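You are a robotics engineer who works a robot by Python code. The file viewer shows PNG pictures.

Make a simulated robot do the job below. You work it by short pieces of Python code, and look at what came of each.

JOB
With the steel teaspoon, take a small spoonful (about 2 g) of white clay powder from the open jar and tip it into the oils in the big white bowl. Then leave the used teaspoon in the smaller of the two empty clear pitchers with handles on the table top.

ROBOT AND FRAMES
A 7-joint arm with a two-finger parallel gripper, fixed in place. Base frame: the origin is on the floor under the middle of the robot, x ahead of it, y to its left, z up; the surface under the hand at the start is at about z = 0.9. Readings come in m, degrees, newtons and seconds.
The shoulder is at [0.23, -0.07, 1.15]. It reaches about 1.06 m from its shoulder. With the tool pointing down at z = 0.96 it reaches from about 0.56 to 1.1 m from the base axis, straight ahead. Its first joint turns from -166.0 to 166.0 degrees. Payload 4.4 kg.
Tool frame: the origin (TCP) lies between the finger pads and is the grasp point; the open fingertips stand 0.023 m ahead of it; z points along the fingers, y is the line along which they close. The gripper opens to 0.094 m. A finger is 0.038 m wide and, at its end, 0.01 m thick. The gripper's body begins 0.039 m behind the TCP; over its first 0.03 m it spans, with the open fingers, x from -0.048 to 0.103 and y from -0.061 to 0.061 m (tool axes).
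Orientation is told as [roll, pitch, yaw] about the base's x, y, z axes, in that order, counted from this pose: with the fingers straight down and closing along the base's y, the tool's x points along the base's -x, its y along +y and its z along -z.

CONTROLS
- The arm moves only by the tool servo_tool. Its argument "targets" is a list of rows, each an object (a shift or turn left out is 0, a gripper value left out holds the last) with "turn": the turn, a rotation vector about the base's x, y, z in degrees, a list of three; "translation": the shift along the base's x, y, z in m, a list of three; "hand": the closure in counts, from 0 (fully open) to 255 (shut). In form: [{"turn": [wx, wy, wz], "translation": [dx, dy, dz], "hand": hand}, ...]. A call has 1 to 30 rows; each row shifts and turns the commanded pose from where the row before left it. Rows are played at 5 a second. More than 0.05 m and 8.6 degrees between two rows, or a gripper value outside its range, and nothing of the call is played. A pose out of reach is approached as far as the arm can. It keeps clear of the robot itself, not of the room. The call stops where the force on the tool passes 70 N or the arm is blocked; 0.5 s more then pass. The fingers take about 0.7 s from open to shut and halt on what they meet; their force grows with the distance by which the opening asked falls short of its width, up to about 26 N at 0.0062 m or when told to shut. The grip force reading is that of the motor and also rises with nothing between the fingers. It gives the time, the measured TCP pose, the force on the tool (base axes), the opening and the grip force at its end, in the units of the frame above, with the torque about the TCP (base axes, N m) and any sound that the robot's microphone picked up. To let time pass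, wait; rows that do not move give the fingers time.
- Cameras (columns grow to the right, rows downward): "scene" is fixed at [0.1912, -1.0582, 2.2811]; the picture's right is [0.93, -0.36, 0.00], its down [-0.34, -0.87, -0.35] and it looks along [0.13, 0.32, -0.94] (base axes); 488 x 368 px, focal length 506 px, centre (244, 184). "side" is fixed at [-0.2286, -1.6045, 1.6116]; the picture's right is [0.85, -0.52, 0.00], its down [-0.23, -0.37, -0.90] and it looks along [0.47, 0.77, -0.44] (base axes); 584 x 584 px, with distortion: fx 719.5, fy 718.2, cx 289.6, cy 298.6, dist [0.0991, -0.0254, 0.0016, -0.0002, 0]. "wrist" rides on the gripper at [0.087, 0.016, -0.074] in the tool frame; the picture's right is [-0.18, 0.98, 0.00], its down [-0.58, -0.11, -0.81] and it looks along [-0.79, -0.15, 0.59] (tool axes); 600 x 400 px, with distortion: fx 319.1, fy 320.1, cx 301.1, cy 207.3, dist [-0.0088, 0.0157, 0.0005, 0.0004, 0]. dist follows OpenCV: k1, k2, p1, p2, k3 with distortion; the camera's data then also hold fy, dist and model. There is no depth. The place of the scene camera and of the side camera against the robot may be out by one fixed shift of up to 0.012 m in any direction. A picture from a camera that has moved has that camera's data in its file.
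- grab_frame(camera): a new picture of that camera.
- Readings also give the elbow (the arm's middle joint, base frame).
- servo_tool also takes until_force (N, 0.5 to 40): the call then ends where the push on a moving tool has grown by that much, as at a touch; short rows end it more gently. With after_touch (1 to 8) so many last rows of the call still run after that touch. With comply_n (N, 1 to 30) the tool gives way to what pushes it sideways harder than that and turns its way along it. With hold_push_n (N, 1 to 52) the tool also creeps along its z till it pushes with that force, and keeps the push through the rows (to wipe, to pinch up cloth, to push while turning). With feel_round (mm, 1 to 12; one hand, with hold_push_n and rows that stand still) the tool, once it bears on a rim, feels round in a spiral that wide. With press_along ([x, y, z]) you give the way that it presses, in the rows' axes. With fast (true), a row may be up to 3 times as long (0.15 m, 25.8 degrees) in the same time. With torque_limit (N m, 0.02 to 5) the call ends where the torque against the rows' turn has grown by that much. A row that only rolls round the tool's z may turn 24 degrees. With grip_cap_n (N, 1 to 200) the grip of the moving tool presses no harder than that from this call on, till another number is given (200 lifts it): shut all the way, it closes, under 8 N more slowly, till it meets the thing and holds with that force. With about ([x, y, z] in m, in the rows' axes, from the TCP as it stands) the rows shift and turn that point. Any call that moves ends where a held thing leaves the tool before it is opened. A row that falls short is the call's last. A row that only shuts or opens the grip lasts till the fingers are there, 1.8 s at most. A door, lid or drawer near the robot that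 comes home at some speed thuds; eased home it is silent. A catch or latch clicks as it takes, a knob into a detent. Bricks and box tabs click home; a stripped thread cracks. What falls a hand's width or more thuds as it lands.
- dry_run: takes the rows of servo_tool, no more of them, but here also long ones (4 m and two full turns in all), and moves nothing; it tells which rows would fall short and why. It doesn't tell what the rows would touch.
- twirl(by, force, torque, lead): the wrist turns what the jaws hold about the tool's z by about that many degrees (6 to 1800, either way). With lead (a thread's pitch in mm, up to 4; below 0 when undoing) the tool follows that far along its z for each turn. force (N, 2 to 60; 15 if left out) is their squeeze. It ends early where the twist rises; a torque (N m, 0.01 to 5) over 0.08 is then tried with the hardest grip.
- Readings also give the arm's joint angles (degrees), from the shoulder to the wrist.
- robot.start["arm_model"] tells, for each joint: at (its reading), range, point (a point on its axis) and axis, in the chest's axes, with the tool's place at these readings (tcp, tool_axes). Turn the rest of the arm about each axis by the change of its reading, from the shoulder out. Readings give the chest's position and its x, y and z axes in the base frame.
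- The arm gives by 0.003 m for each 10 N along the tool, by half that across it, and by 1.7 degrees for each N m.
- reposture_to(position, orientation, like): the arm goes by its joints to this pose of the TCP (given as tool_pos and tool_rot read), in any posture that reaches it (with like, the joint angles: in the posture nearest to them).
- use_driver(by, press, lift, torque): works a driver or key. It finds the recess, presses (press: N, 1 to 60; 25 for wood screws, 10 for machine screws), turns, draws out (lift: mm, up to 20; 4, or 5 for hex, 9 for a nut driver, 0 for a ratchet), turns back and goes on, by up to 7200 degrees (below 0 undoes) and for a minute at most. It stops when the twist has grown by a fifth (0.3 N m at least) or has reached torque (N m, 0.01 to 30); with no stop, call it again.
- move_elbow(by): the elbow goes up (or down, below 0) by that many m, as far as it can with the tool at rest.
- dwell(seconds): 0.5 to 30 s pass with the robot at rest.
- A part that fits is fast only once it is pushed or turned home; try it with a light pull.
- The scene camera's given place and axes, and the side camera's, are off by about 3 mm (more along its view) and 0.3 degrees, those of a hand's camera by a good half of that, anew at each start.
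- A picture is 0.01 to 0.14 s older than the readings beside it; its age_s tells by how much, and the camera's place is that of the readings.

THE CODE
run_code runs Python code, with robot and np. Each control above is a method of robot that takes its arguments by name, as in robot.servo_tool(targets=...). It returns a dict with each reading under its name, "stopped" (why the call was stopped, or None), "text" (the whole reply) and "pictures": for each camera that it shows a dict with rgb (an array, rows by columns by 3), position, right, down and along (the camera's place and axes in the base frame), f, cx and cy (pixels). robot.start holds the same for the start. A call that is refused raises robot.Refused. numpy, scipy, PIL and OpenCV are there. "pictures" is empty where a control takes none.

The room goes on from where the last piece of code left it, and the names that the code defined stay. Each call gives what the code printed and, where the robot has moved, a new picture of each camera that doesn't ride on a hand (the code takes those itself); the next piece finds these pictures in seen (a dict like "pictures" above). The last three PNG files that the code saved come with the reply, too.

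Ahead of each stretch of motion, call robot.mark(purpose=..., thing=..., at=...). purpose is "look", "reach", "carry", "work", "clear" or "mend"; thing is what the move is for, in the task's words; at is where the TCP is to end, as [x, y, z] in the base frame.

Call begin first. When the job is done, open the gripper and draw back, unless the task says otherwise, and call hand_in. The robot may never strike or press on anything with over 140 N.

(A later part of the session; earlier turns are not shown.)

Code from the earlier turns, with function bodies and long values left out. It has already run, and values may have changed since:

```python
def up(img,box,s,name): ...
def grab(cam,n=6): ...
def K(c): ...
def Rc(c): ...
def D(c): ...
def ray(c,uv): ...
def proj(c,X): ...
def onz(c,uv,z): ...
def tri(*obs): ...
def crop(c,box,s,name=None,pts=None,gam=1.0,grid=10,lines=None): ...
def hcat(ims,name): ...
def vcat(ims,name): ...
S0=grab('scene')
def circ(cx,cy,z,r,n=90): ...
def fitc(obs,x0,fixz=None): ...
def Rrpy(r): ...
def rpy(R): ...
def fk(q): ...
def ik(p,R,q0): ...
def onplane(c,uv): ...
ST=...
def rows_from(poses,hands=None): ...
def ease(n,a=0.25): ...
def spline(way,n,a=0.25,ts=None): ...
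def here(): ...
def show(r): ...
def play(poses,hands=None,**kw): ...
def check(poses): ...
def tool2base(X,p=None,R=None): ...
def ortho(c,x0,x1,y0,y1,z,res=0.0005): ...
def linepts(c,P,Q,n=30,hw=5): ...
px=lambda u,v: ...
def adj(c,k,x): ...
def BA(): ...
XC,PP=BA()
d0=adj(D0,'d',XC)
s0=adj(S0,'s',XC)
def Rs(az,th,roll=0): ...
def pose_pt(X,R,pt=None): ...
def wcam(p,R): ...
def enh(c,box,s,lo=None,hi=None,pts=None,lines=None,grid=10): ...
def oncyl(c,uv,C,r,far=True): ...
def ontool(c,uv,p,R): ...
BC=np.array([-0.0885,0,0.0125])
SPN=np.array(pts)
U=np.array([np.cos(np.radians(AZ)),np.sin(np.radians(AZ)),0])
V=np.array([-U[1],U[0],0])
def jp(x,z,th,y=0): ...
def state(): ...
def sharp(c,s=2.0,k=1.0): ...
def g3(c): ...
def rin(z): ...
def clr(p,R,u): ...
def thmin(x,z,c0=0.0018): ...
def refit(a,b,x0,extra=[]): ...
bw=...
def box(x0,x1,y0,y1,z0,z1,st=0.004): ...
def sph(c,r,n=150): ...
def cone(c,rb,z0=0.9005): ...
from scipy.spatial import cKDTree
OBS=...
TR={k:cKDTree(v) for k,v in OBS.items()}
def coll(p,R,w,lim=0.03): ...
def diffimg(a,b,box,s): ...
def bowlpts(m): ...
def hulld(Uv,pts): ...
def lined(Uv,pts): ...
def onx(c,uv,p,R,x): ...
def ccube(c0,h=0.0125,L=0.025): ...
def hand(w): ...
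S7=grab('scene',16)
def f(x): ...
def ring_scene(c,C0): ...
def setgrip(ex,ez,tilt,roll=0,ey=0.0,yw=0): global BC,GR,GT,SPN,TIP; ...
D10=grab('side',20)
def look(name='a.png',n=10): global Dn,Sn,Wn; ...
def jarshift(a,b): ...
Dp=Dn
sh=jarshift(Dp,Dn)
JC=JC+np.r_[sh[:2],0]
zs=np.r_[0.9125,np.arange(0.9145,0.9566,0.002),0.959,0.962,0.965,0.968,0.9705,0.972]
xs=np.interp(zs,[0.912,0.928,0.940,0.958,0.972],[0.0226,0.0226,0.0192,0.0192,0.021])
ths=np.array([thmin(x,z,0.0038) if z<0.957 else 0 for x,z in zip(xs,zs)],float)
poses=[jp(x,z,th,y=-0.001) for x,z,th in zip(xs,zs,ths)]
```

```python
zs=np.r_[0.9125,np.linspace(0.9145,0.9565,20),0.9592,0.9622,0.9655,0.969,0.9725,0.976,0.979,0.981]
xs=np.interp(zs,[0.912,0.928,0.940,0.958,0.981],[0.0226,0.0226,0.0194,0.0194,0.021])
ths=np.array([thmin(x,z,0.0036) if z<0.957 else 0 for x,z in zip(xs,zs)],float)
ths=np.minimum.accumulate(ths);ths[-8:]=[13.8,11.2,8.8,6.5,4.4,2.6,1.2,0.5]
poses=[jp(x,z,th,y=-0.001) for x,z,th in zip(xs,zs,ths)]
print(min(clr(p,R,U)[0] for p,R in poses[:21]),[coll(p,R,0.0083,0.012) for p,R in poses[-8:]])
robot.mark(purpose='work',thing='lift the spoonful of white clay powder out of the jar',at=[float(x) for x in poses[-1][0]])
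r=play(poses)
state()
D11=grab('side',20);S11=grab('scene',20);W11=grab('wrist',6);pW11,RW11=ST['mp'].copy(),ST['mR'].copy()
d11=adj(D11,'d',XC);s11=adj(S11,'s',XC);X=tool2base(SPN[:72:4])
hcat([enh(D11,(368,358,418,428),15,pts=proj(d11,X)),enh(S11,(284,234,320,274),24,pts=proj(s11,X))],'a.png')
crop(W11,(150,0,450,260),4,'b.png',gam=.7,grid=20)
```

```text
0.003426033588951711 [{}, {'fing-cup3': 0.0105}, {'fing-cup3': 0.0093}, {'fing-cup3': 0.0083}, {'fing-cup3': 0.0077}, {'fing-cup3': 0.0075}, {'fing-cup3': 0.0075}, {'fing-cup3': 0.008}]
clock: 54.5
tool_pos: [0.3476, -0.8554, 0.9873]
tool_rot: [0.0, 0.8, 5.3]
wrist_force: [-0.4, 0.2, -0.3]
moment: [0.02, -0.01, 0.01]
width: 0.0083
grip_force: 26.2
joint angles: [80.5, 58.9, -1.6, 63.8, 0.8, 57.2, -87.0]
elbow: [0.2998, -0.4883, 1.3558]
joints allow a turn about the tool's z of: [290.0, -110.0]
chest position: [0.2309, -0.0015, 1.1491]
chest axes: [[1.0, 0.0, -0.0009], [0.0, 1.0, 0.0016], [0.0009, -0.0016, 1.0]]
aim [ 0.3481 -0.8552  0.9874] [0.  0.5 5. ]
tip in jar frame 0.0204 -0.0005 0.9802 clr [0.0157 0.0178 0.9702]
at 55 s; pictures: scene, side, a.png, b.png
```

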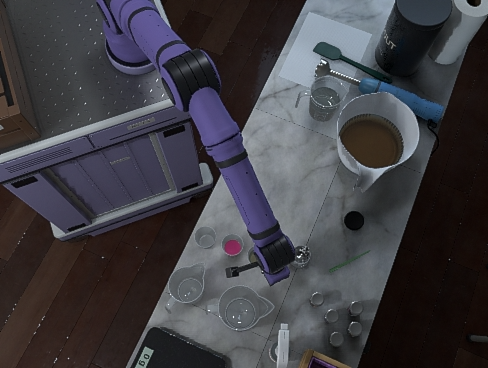

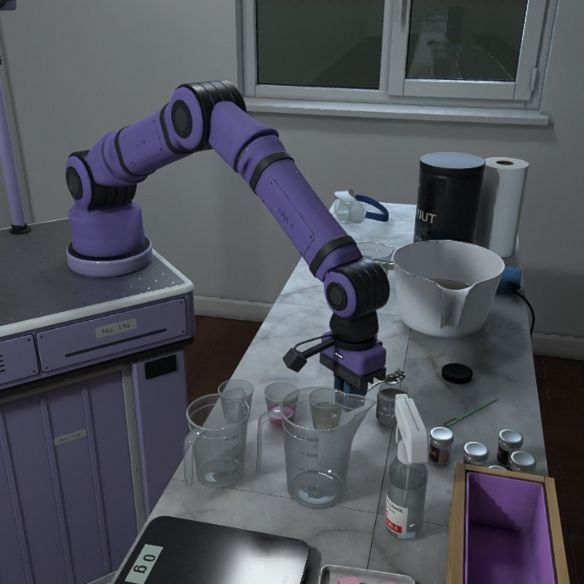

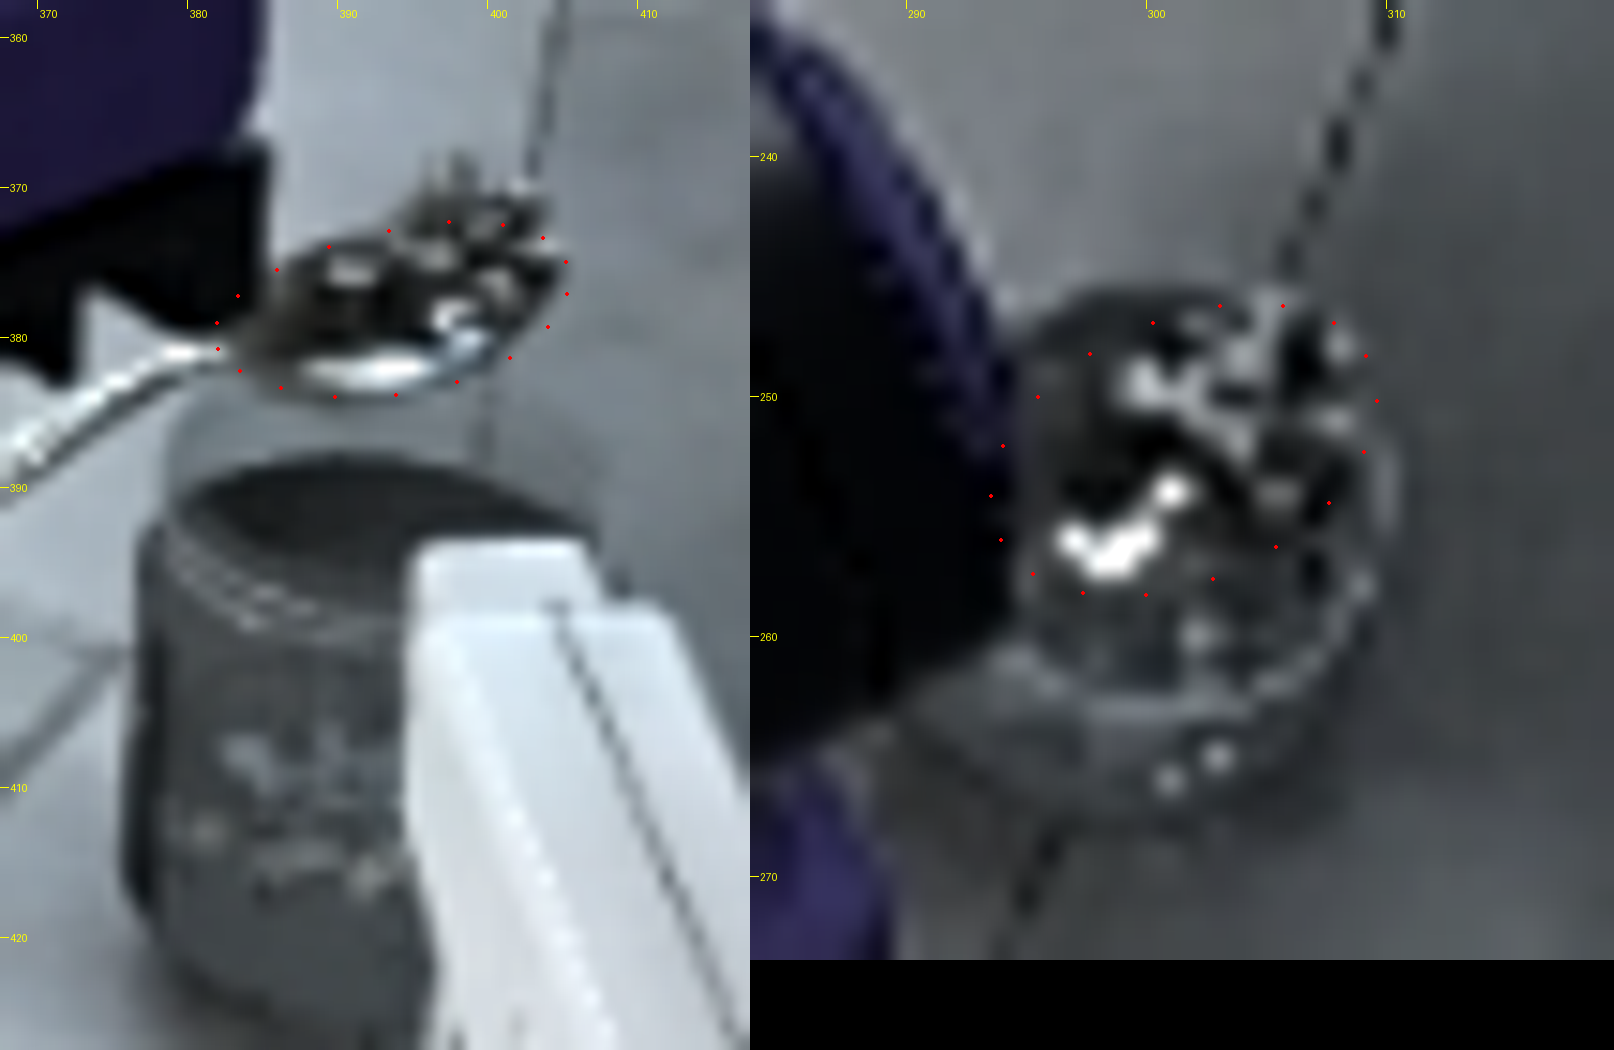

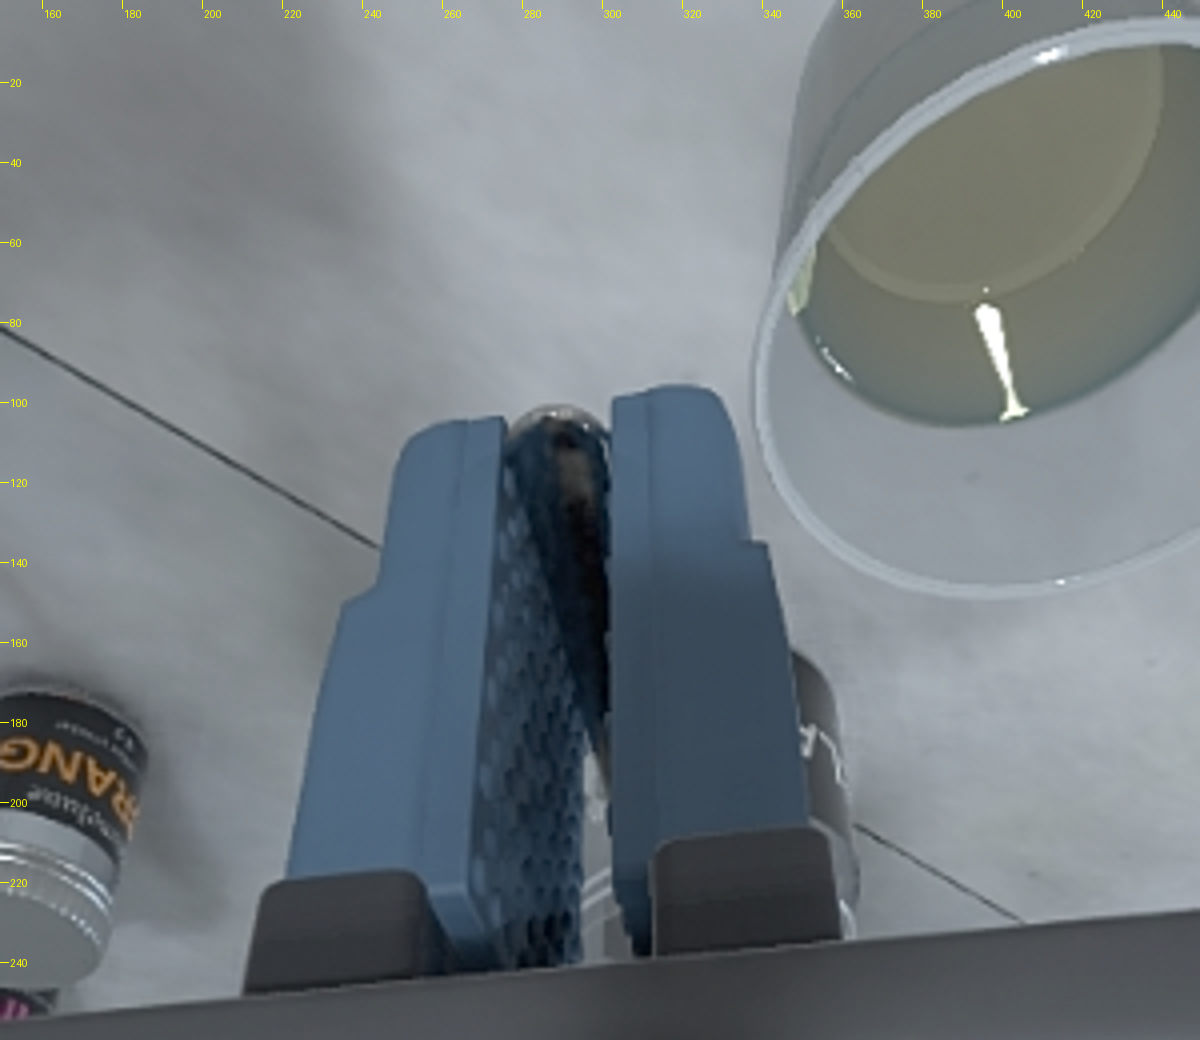

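```python
hcat([crop(D11,(376,362,412,390),22,gam=.7),crop(S11,(290,240,314,264),26,gam=.7)],'a.png')
# height of the heap above the rim plane, from the side silhouette
for uv in [(394,372),(396,368),(398.5,367.5),(401,369.5),(403.5,371),(391,375.5),(397,374.5),(401,376),(398,378.5)]:
    print(uv,np.round(ontool(d11,uv,pW11,RW11)-BC,4))
print(jarshift(D10,D11))
diffimg(S11,S7,(260,210,350,300),10).save('b.png')
```

```text
(394, 372) [ 0.0005  0.     -0.0123]
(396, 368) [-0.0033  0.     -0.0185]
(398.5, 367.5) [-0.009   0.     -0.0175]
(401, 369.5) [-0.0153 -0.     -0.0115]
(403.5, 371) [-0.0216 -0.     -0.0065]
(391, 375.5) [ 0.0067 -0.     -0.0079]
(397, 374.5) [-0.007 -0.    -0.005]
(401, 376) [-0.0167 -0.      0.0013]
(398, 378.5) [-0.0102  0.      0.0037]
du,dv -0.81 -0.44 shift U,V -0.0002 0.0018
[-0.0003  0.0017  0.    ]
at 55 s; pictures: a.png, b.png
```

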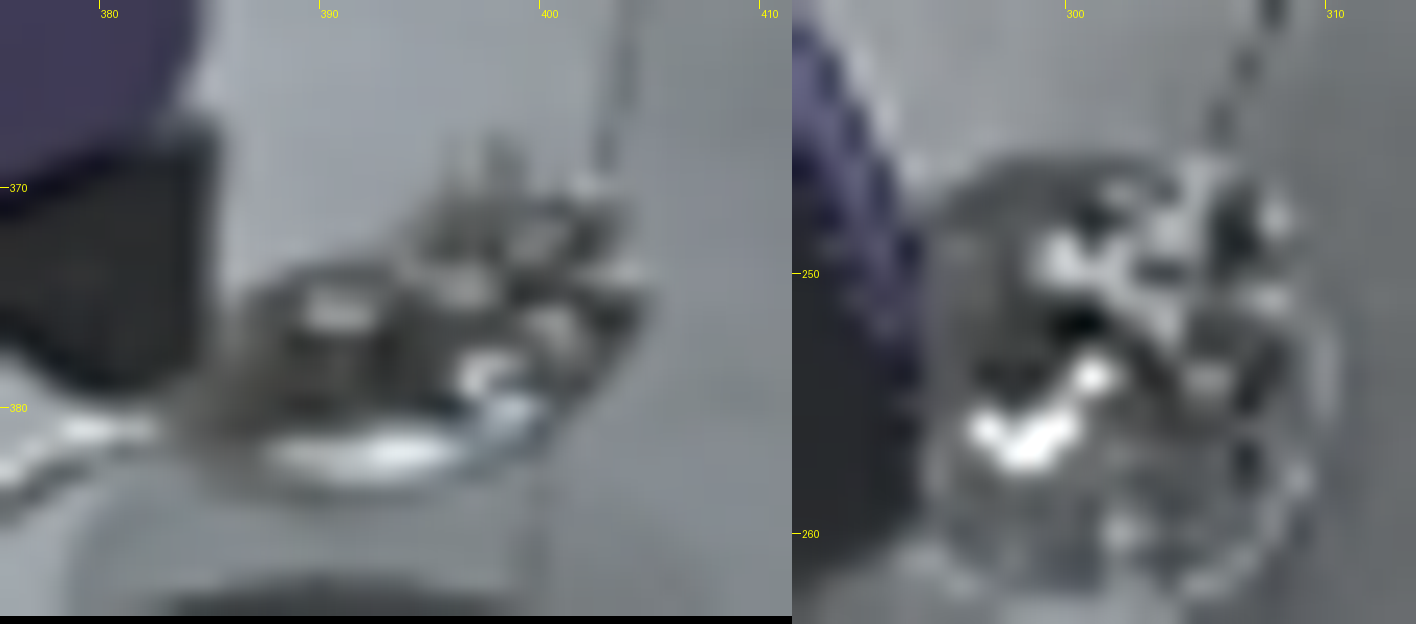

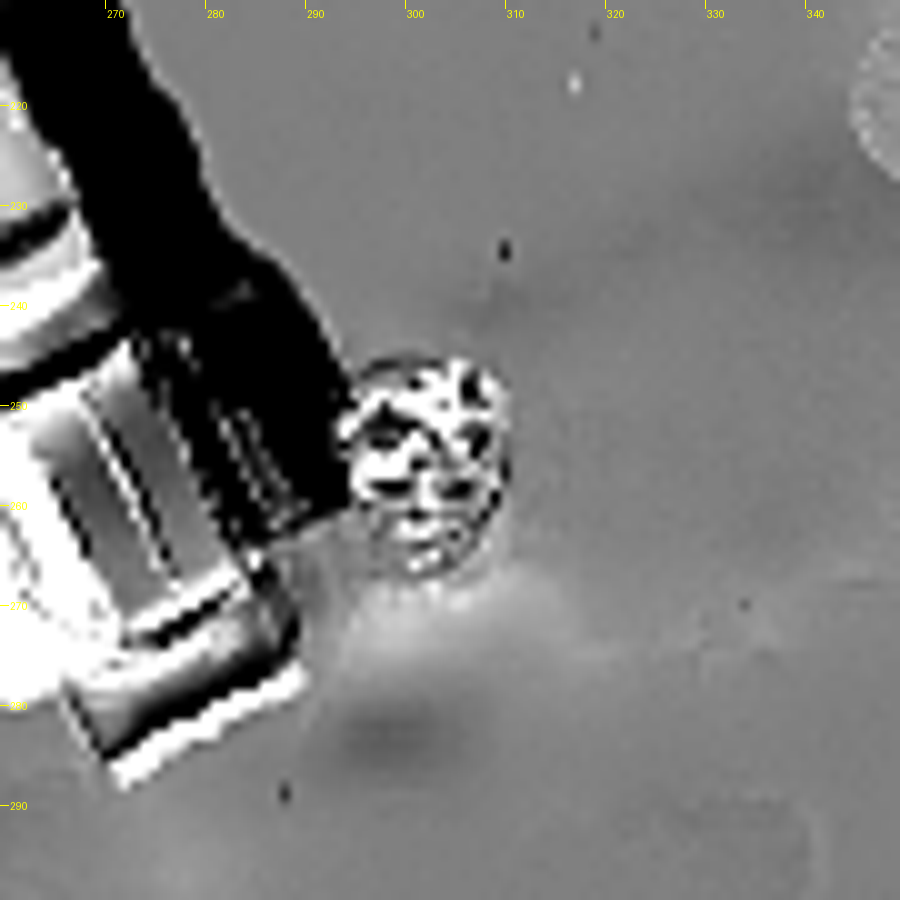

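```python
OBS['canister']=cone([0.982,-0.376,1.158,0.068],0.068);TR['canister']=cKDTree(OBS['canister'])
wp=fitc([(s0,[(311,93),(328,76.5),(344,91),(328,106)]),(d0,[(346.5,250),(368,242),(391,251),(368,260)])],[0.69,-0.45,1.0,0.045]);print(wp)
OBS['water']=cone(wp[0],0.036);TR['water']=cKDTree(OBS['water'])
hb=np.array([0.655,-0.742,0.963]);ht=np.array([0.692,-0.706,1.033])
OBS['bhandle']=np.vstack([sph(hb*(1-t)+ht*t+[-.012*np.sin(np.pi*t),-.015*np.sin(np.pi*t),0.004*np.sin(np.pi*t)-.012*t],0.018,60) for t in np.linspace(0,1,8)]);TR['bhandle']=cKDTree(OBS['bhandle'])
def coll(p,R,w,lim=0.03,spoon=True):
    out={};Hs=hand(w)
    if spoon:Hs['spoon']=SPN
    for hn,H in Hs.items():
        X=p+H@R.T
        for k,t in TR.items():
            d=t.query(X,distance_upper_bound=lim)[0].min()
            if d<lim: out[hn+'-'+k]=round(float(d),4)
    return out
def bspline(way,n,a=0.3,pt=None):
    pt=BC if pt is None else pt
    return [pose_pt(X,R,pt) for X,R in spline(way,n,a)]
B0=ST['p']+ST['R']@BC;BW=np.array([bw[0],bw[1],0])
way=[(B0,ST['R']),(B0+[0.012,0.009,0.032],Rs(6,-3)),(np.array([0.56,-0.755,1.068]),Rs(20,-5)),(np.array([0.66,-0.685,1.076]),Rs(35,-5)),(BW+[-0.004,-0.004,1.072],Rs(50,-3))]
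carry=bspline(way,28,0.3)
for p,R in carry:print(p+R@BC,np.round(rpy(R)),coll(p,R,0.0083,0.02))
check(carry)
way2=[way[-1],(BW+[0,0,1.035],Rs(58,32)),(BW+[0,0.002,1.018],Rs(68,65)),(BW+[0,0.004,1.022],Rs(78,100))]
dump=bspline(way2,22,0.25)
q=ST['q']
for p,R in carry[::3]: q,e=ik(p,R,q)
for p,R in dump:
    q,e=ik(p,R,q);print(p+R@BC,np.round(q),round(e,1),coll(p,R,0.0083,0.025))
print(robot.dry_run(targets=rows_from(carry[3::4]+dump))['text'])
```

```text
(array([ 0.6896, -0.4494,  1.0119,  0.0492]), np.float64(0.002))
[ 0.4416 -0.8467  0.9815] [0. 0. 5.] {'fing-cup3': 0.0094}
[ 0.4432 -0.8456  0.987 ] [ 0. -0.  5.] {'fing-cup3': 0.0138}
[ 0.4459 -0.8436  0.996 ] [ 0. -1.  5.] {}
[ 0.4502 -0.8403  1.0067] [ 0. -2.  6.] {}
[ 0.4567 -0.8354  1.0161] [ 0. -3.  7.] {}
[ 0.4661 -0.8281  1.0256] [ 0. -3.  8.] {}
[ 0.4785 -0.8183  1.0354] [ 0. -4. 10.] {}
[ 0.4932 -0.8066  1.0446] [ 0. -4. 12.] {}
[ 0.5094 -0.7939  1.0527] [ 0. -4. 14.] {}
[ 0.526  -0.7808  1.0594] [ 0. -4. 16.] {}
[ 0.5426 -0.7681  1.0645] [ 0. -5. 18.] {}
[ 0.5583 -0.7562  1.0678] [ 0. -5. 20.] {}
[ 0.5734 -0.7452  1.0698] [ 0. -5. 22.] {}
[ 0.5886 -0.7344  1.0716] [-0. -5. 24.] {}
[ 0.6039 -0.7236  1.0732] [-0. -5. 27.] {}
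[ 0.6192 -0.713   1.0744] [ 0. -5. 29.] {}
[ 0.6345 -0.7024  1.0754] [ 0. -5. 31.] {}
[ 0.6498 -0.692   1.0759] [ 0. -5. 33.] {}
[ 0.665  -0.6816  1.076 ] [-0. -5. 36.] {}
[ 0.6801 -0.6713  1.0759] [-0. -5. 38.] {}
[ 0.695  -0.6612  1.0756] [-0. -4. 41.] {}
[ 0.7091 -0.6517  1.0751] [-0. -4. 43.] {}
[ 0.722  -0.6431  1.0745] [-0. -4. 45.] {'fing-bowl': 0.0189, 'fing-bhandle': 0.0172}
[ 0.7332 -0.6357  1.0738] [-0. -3. 47.] {'fing-bowl': 0.0169, 'fing-bhandle': 0.0149}
[ 0.7423 -0.6297  1.0731] [-0. -3. 48.] {'fing-bowl': 0.0159, 'fing-bhandle': 0.0133}
[ 0.749  -0.6252  1.0725] [-0. -3. 49.] {'fing-bowl': 0.0151, 'fing-bhandle': 0.0124, 'spoon-bhandle': 0.02}
[ 0.7532 -0.6225  1.0721] [-0. -3. 50.] {'fing-bowl': 0.0146, 'fing-bhandle': 0.0119, 'spoon-bhandle': 0.0199}
[ 0.7546 -0.6216  1.072 ] [ 0. -3. 50.] {'fing-bowl': 0.0145, 'fing-bhandle': 0.0117, 'spoon-bhandle': 0.0196}
max step 0.021091912927330522 2.407487220315089 28
every row is in reach
[ 0.7547 -0.6215  1.071 ] [  59.   52.   10.   66.   -7.   63. -100.] 0.0 {'fing-bowl': 0.0149, 'fing-bhandle': 0.0122, 'spoon-bowl': 0.0221, 'spoon-bhandle': 0.0199}
[ 0.7551 -0.6212  1.0682] [ 58.  52.   9.  66.  -8.  63. -99.] 0.0 {'fing-bowl': 0.016, 'fing-bhandle': 0.0134, 'spoon-bowl': 0.0232, 'spoon-bhandle': 0.0209}
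[ 0.7557 -0.6207  1.0638] [ 56.  51.   8.  67. -10.  62. -98.] 0.0 {'fing-bowl': 0.0179, 'fing-bhandle': 0.0155, 'spoon-bhandle': 0.0228}
[ 0.7564 -0.6201  1.0585] [ 54.  51.   6.  67. -14.  60. -97.] 0.0 {'fing-bowl': 0.0206, 'fing-bhandle': 0.0185}
[ 0.7571 -0.6195  1.0527] [ 52.  50.   3.  68. -17.  59. -95.] 0.0 {'fing-bowl': 0.0241, 'fing-bhandle': 0.0218}
[ 0.7577 -0.6189  1.0472] [ 49.  50.   0.  69. -21.  58. -92.] 0.0 {}
[ 0.7582 -0.6184  1.0421] [ 46.  50.  -3.  70. -25.  57. -90.] 0.0 {}
[ 0.7585 -0.6179  1.0376] [ 43.  50.  -6.  71. -29.  56. -87.] 0.0 {}
[ 0.7586 -0.6174  1.0337] [ 39.  50.  -9.  73. -33.  54. -84.] 0.0 {}
[ 0.7586 -0.617   1.0296] [ 36.  50. -12.  75. -38.  53. -81.] 0.0 {}
[ 0.7586 -0.6167  1.0257] [ 32.  50. -16.  76. -43.  51. -76.] 0.0 {}
[ 0.7586 -0.6164  1.0222] [ 28.  50. -20.  78. -48.  50. -72.] 0.0 {}
[ 0.7586 -0.616   1.0196] [ 24.  51. -23.  80. -53.  49. -67.] 0.0 {}
[ 0.7586 -0.6157  1.0181] [ 21.  52. -27.  82. -58.  49. -63.] 0.0 {}
[ 0.7586 -0.6154  1.018 ] [ 17.  53. -31.  84. -63.  49. -57.] 0.0 {}
[ 0.7586 -0.615   1.0181] [ 13.  55. -35.  86. -68.  49. -50.] 0.0 {}
[ 0.7586 -0.6147  1.0184] [ 10.  57. -38.  88. -73.  50. -44.] 0.0 {}
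[ 0.7586 -0.6143  1.019 ] [  7.  59. -42.  89. -78.  51. -38.] 0.0 {}
[ 0.7586 -0.614   1.0199] [  4.  61. -44.  91. -81.  53. -34.] 0.0 {'body-bowl': 0.0247}
[ 0.7586 -0.6138  1.0209] [  3.  63. -46.  91. -84.  55. -30.] 0.0 {'body-bowl': 0.0183}
[ 0.7586 -0.6136  1.0217] [  2.  64. -47.  92. -85.  56. -28.] 0.0 {'body-bowl': 0.0143}
[ 0.7586 -0.6136  1.022 ] [  2.  64. -47.  92. -86.  57. -28.] 0.0 {'body-bowl': 0.013}
every row is in reach
at 55 s; pictures: scene, side
```

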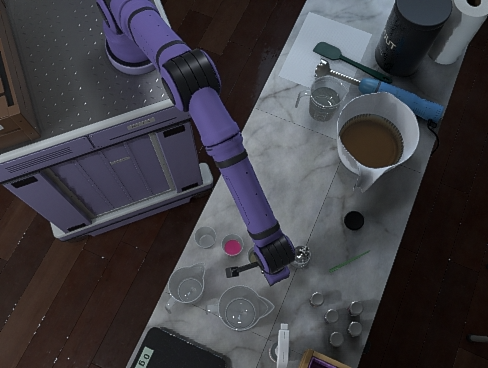

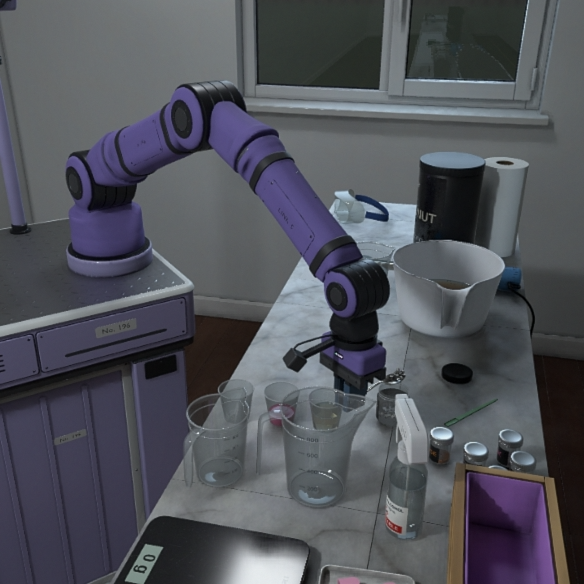

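```python
robot.mark(purpose='carry',thing='spoonful of white clay powder to the big white bowl',at=[float(x) for x in carry[-1][0]])
r=play(carry)
D12=grab('side',12);S12=grab('scene',12);W12=grab('wrist',6);pW12,RW12=ST['mp'].copy(),ST['mR'].copy()
d12=adj(D12,'d',XC);s12=adj(S12,'s',XC);X=tool2base(SPN[:72:4])
hcat([enh(D12,(400,215,490,300),9,pts=proj(d12,X)),enh(S12,(340,90,420,170),10,pts=proj(s12,X))],'a.png')
hcat([diffimg(S12,S0,(270,170,390,290),7),enh(S12,(285,238,318,272),22)],'b.png')
crop(W12,(0,0,600,260),2,'c.png',gam=.8,grid=0)
```

```text
clock: 61.0
tool_pos: [0.6947, -0.6924, 1.0748]
tool_rot: [0.1, -3.1, 50.0]
wrist_force: [0.6, 1.2, 0.0]
moment: [-0.04, 0.03, -0.02]
width: 0.0083
grip_force: 25.9
joint angles: [59.1, 51.8, 9.9, 66.2, -5.4, 63.3, -100.4]
elbow: [0.4392, -0.4001, 1.4054]
joints allow a turn about the tool's z of: [300.0, -90.0]
chest position: [0.2314, -0.0012, 1.149]
chest axes: [[1.0, 0.0, -0.0013], [0.0, 1.0, 0.0013], [0.0013, -0.0013, 1.0]]
aim [ 0.6943 -0.6934  1.0741] [ 0. -3. 50.]
at 61 s; pictures: scene, side, a.png, b.png, c.png
```

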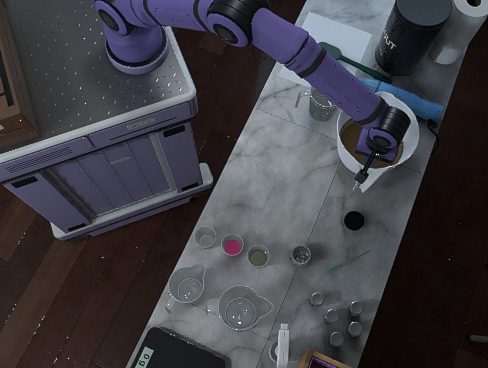

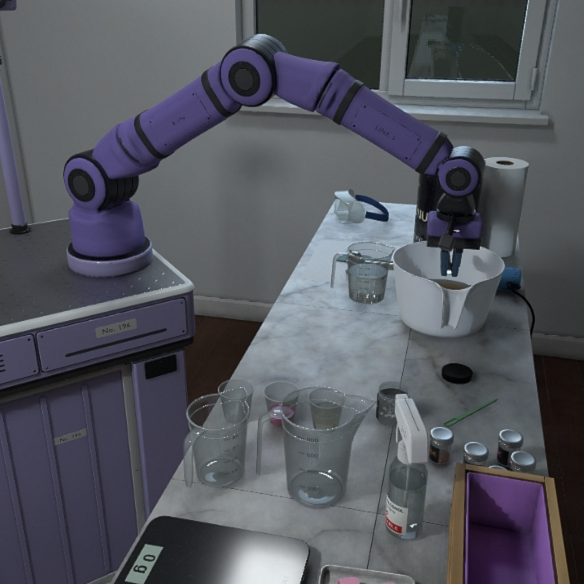

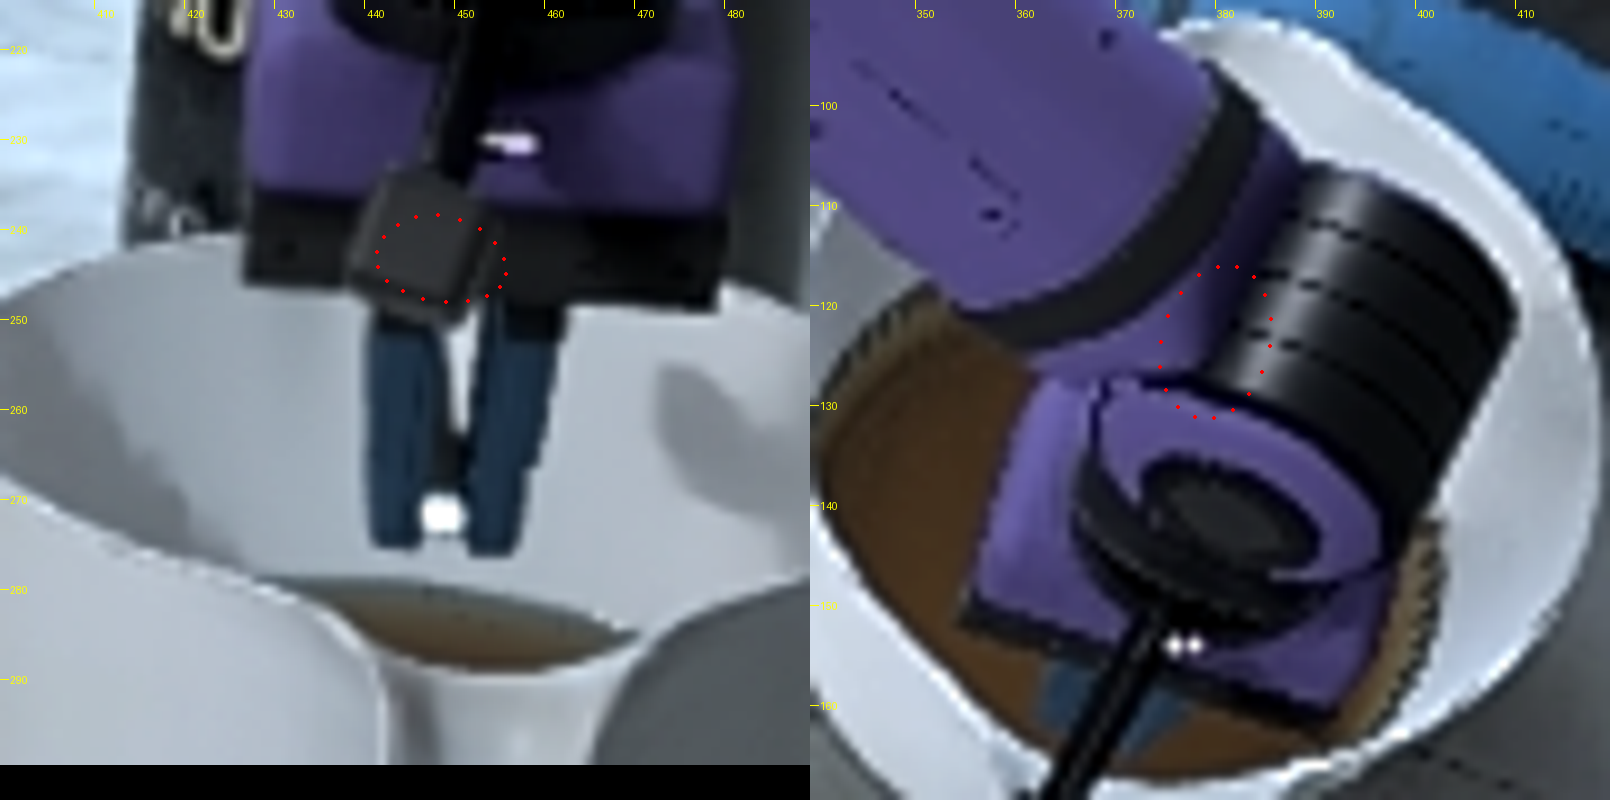

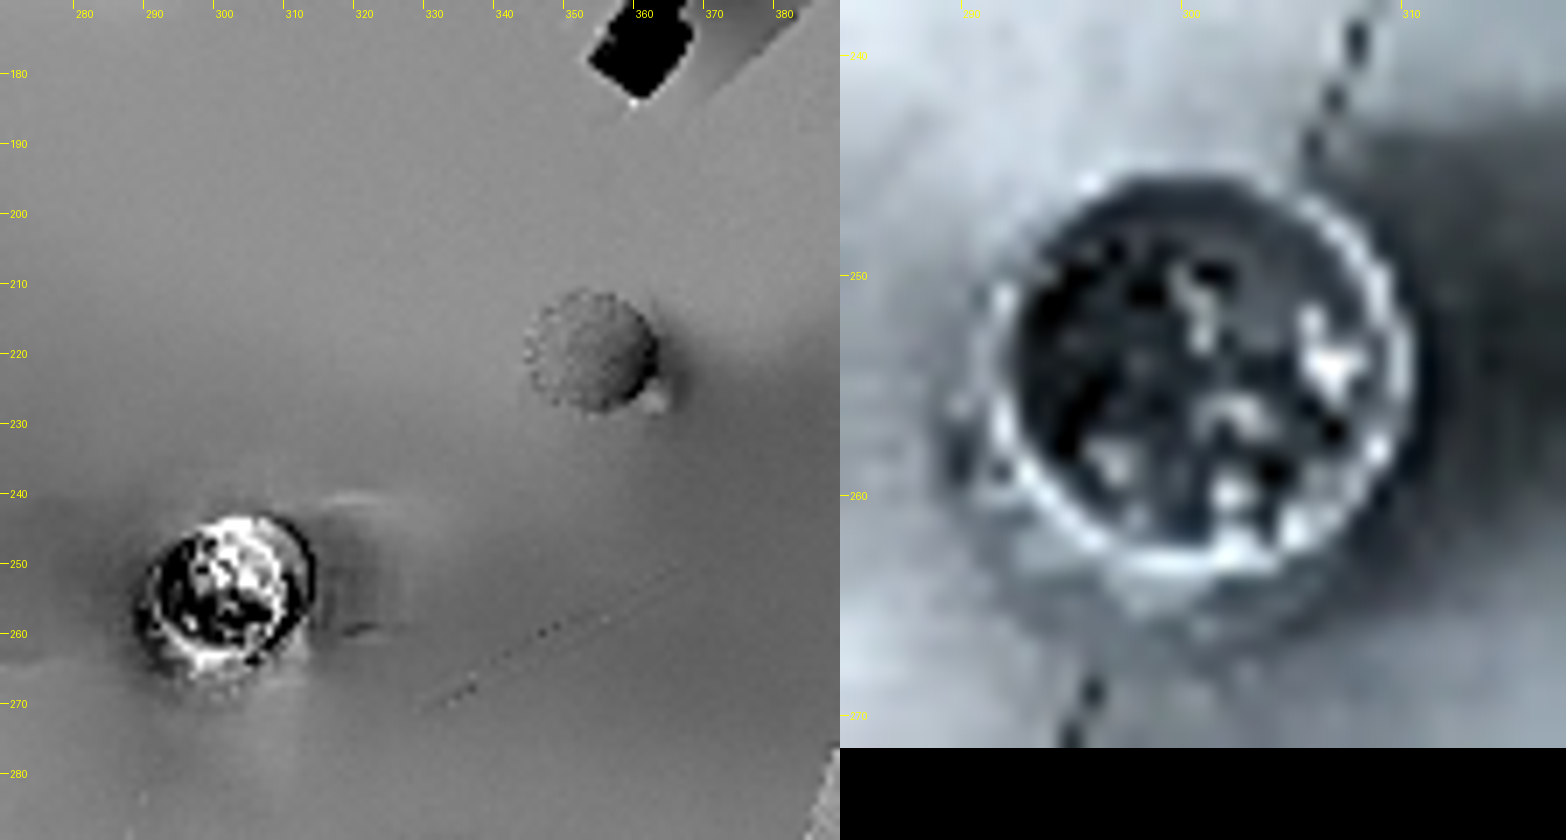

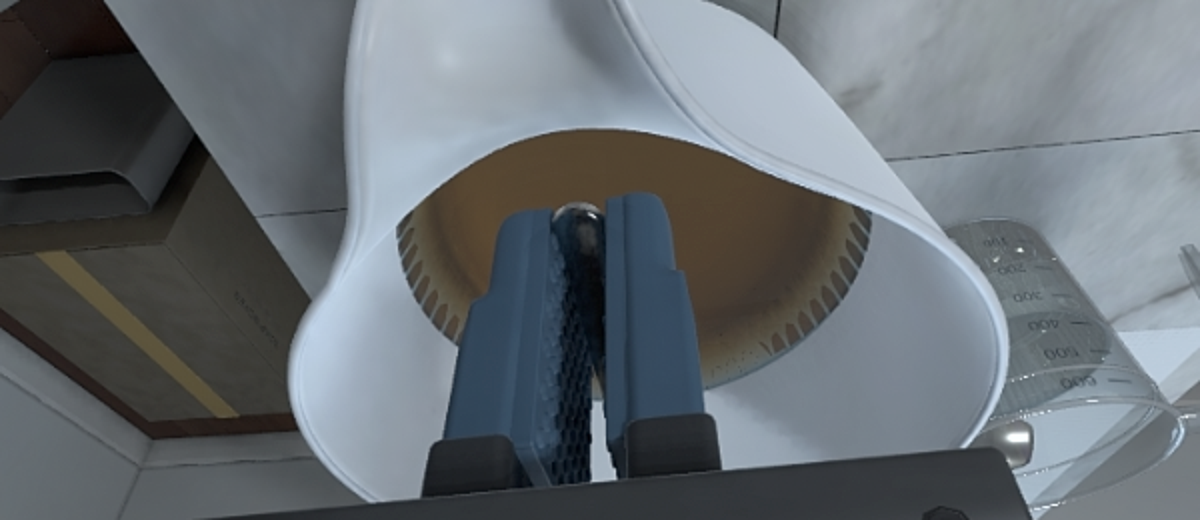

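```python
robot.mark(purpose='work',thing='tip the white clay powder into the oils in the big white bowl',at=[float(x) for x in dump[-1][0]])
r=play(dump+[dump[-1]]*3)
D13=grab('side',16);S13=grab('scene',16);W13=grab('wrist',6);pW13,RW13=ST['mp'].copy(),ST['mR'].copy()
d13=adj(D13,'d',XC);s13=adj(S13,'s',XC);w13=adj(W13,'w',XC);X=tool2base(SPN[:72:4])
hcat([crop(D13,(400,205,500,300),8,pts=proj(d13,X),gam=.8),crop(S13,(335,90,420,175),10,pts=proj(s13,X),gam=.7)],'a.png')
crop(W13,(0,0,600,260),3,'c.png',gam=.8,grid=0)
```

```text
clock: 66.7
tool_pos: [0.7633, -0.5907, 1.1129]
tool_rot: [178.5, 80.0, -103.7]
wrist_force: [0.2, 0.9, -0.1]
mean force: [-0.06, 0.06, -0.13]
moment: [0.01, 0.01, -0.01]
width: 0.0083
grip_force: 26.5
joint angles: [-0.1, 65.7, -50.0, 92.4, -83.5, 54.1, -28.2]
elbow: [0.6665, -0.1013, 1.3172]
joints allow a turn about the tool's z of: [290.0, -140.0]
chest position: [0.2322, -0.0008, 1.1494]
chest axes: [[1.0, 0.0, -0.0016], [0.0, 1.0, 0.0007], [0.0016, -0.0007, 1.0]]
aim [ 0.7634 -0.5909  1.1128] [-180.   80. -102.]
at 67 s; pictures: scene, side, a.png, c.png
```

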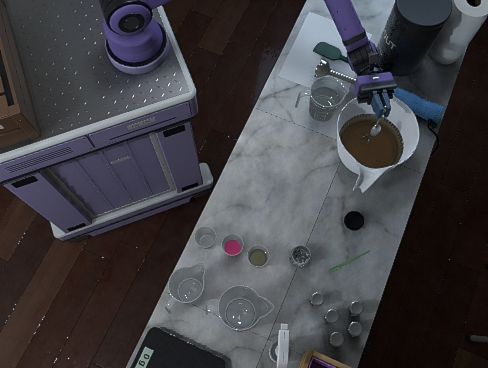

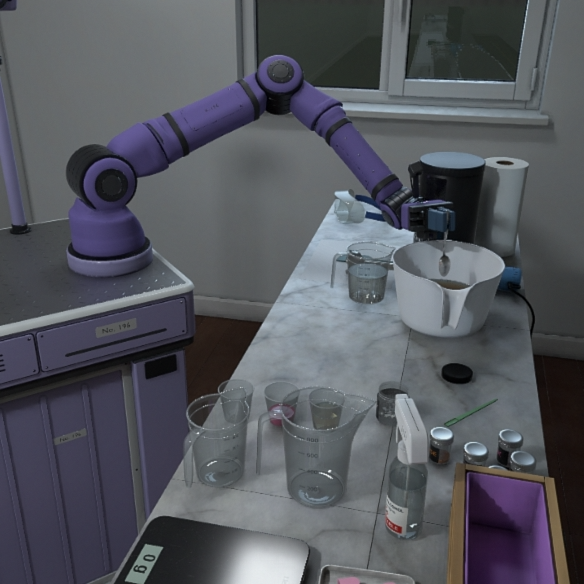

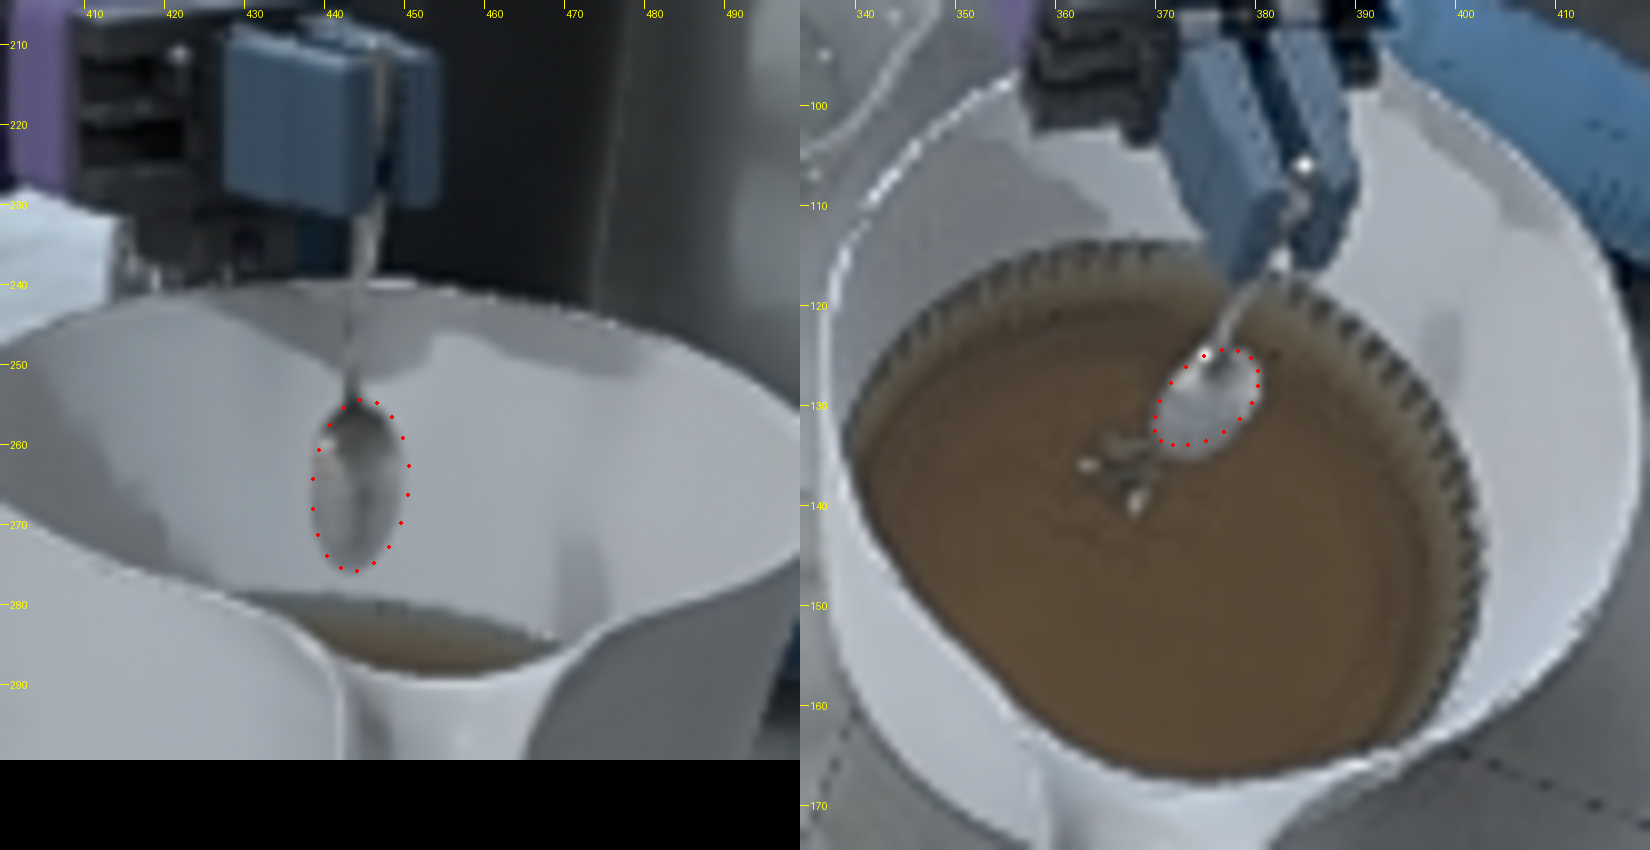

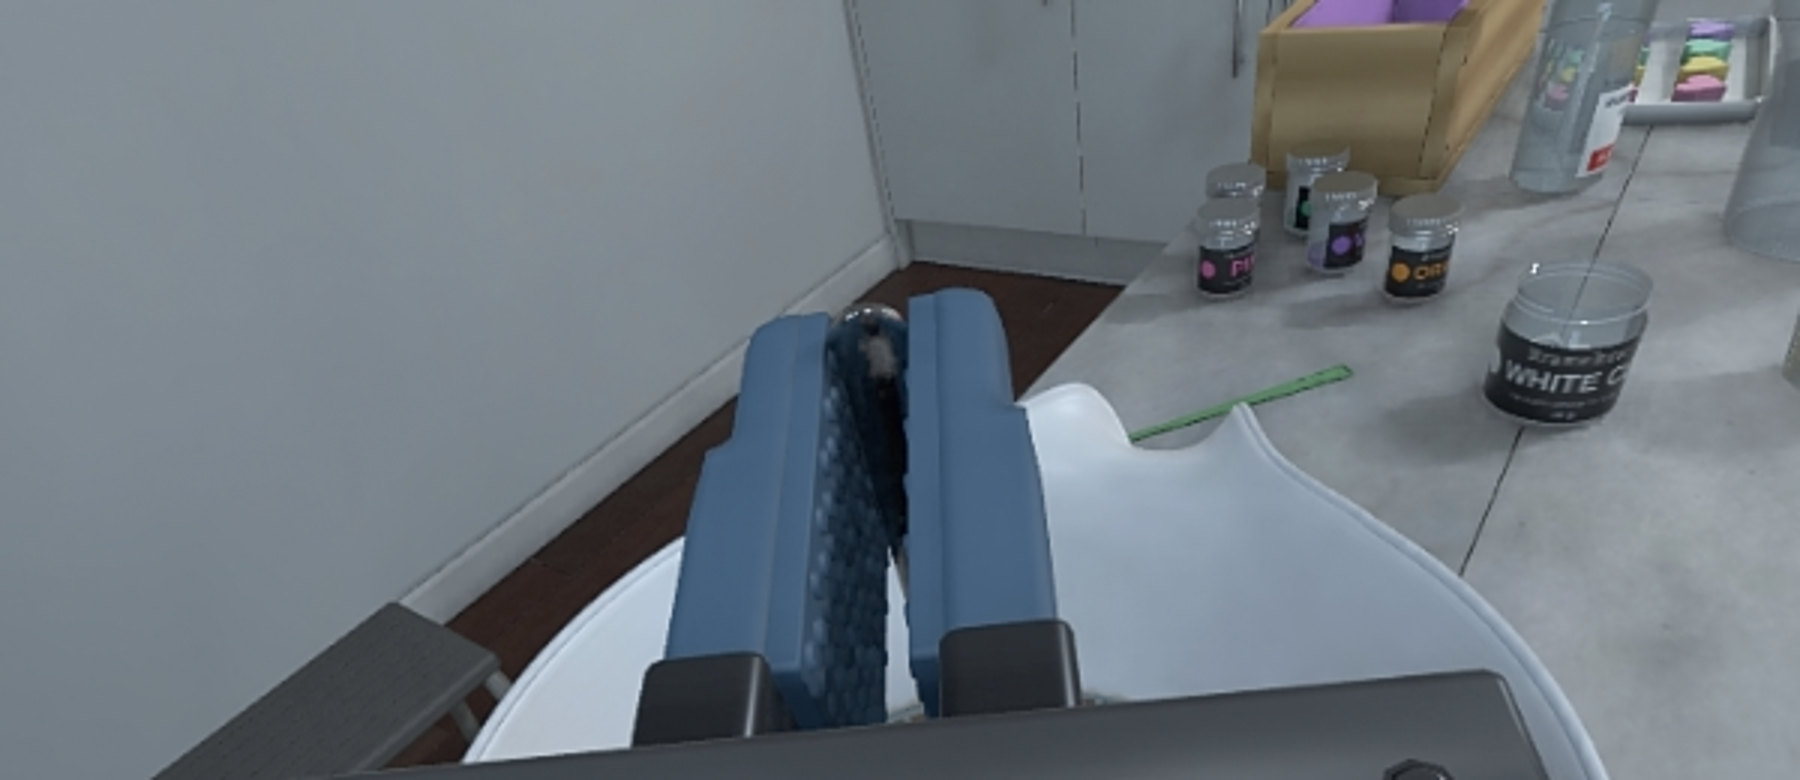

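```python
S13=grab('scene',40);D13=grab('side',30)
hcat([enh(S13,(352,120,388,156),24,lo=20,hi=110),diffimg(S13,S0,(352,120,388,156),24)],'a.png')
hcat([enh(D13,(428,245,490,292),14),enh(D12,(455,245,500,285),14)],'b.png')
print(onz(s13,(366.5,136.5),0.952),onz(s13,(367,144),0.905))
```

```text
[ 0.7565 -0.5988  0.952 ] [ 0.7669 -0.6052  0.905 ]
at 67 s; pictures: a.png, b.png
```

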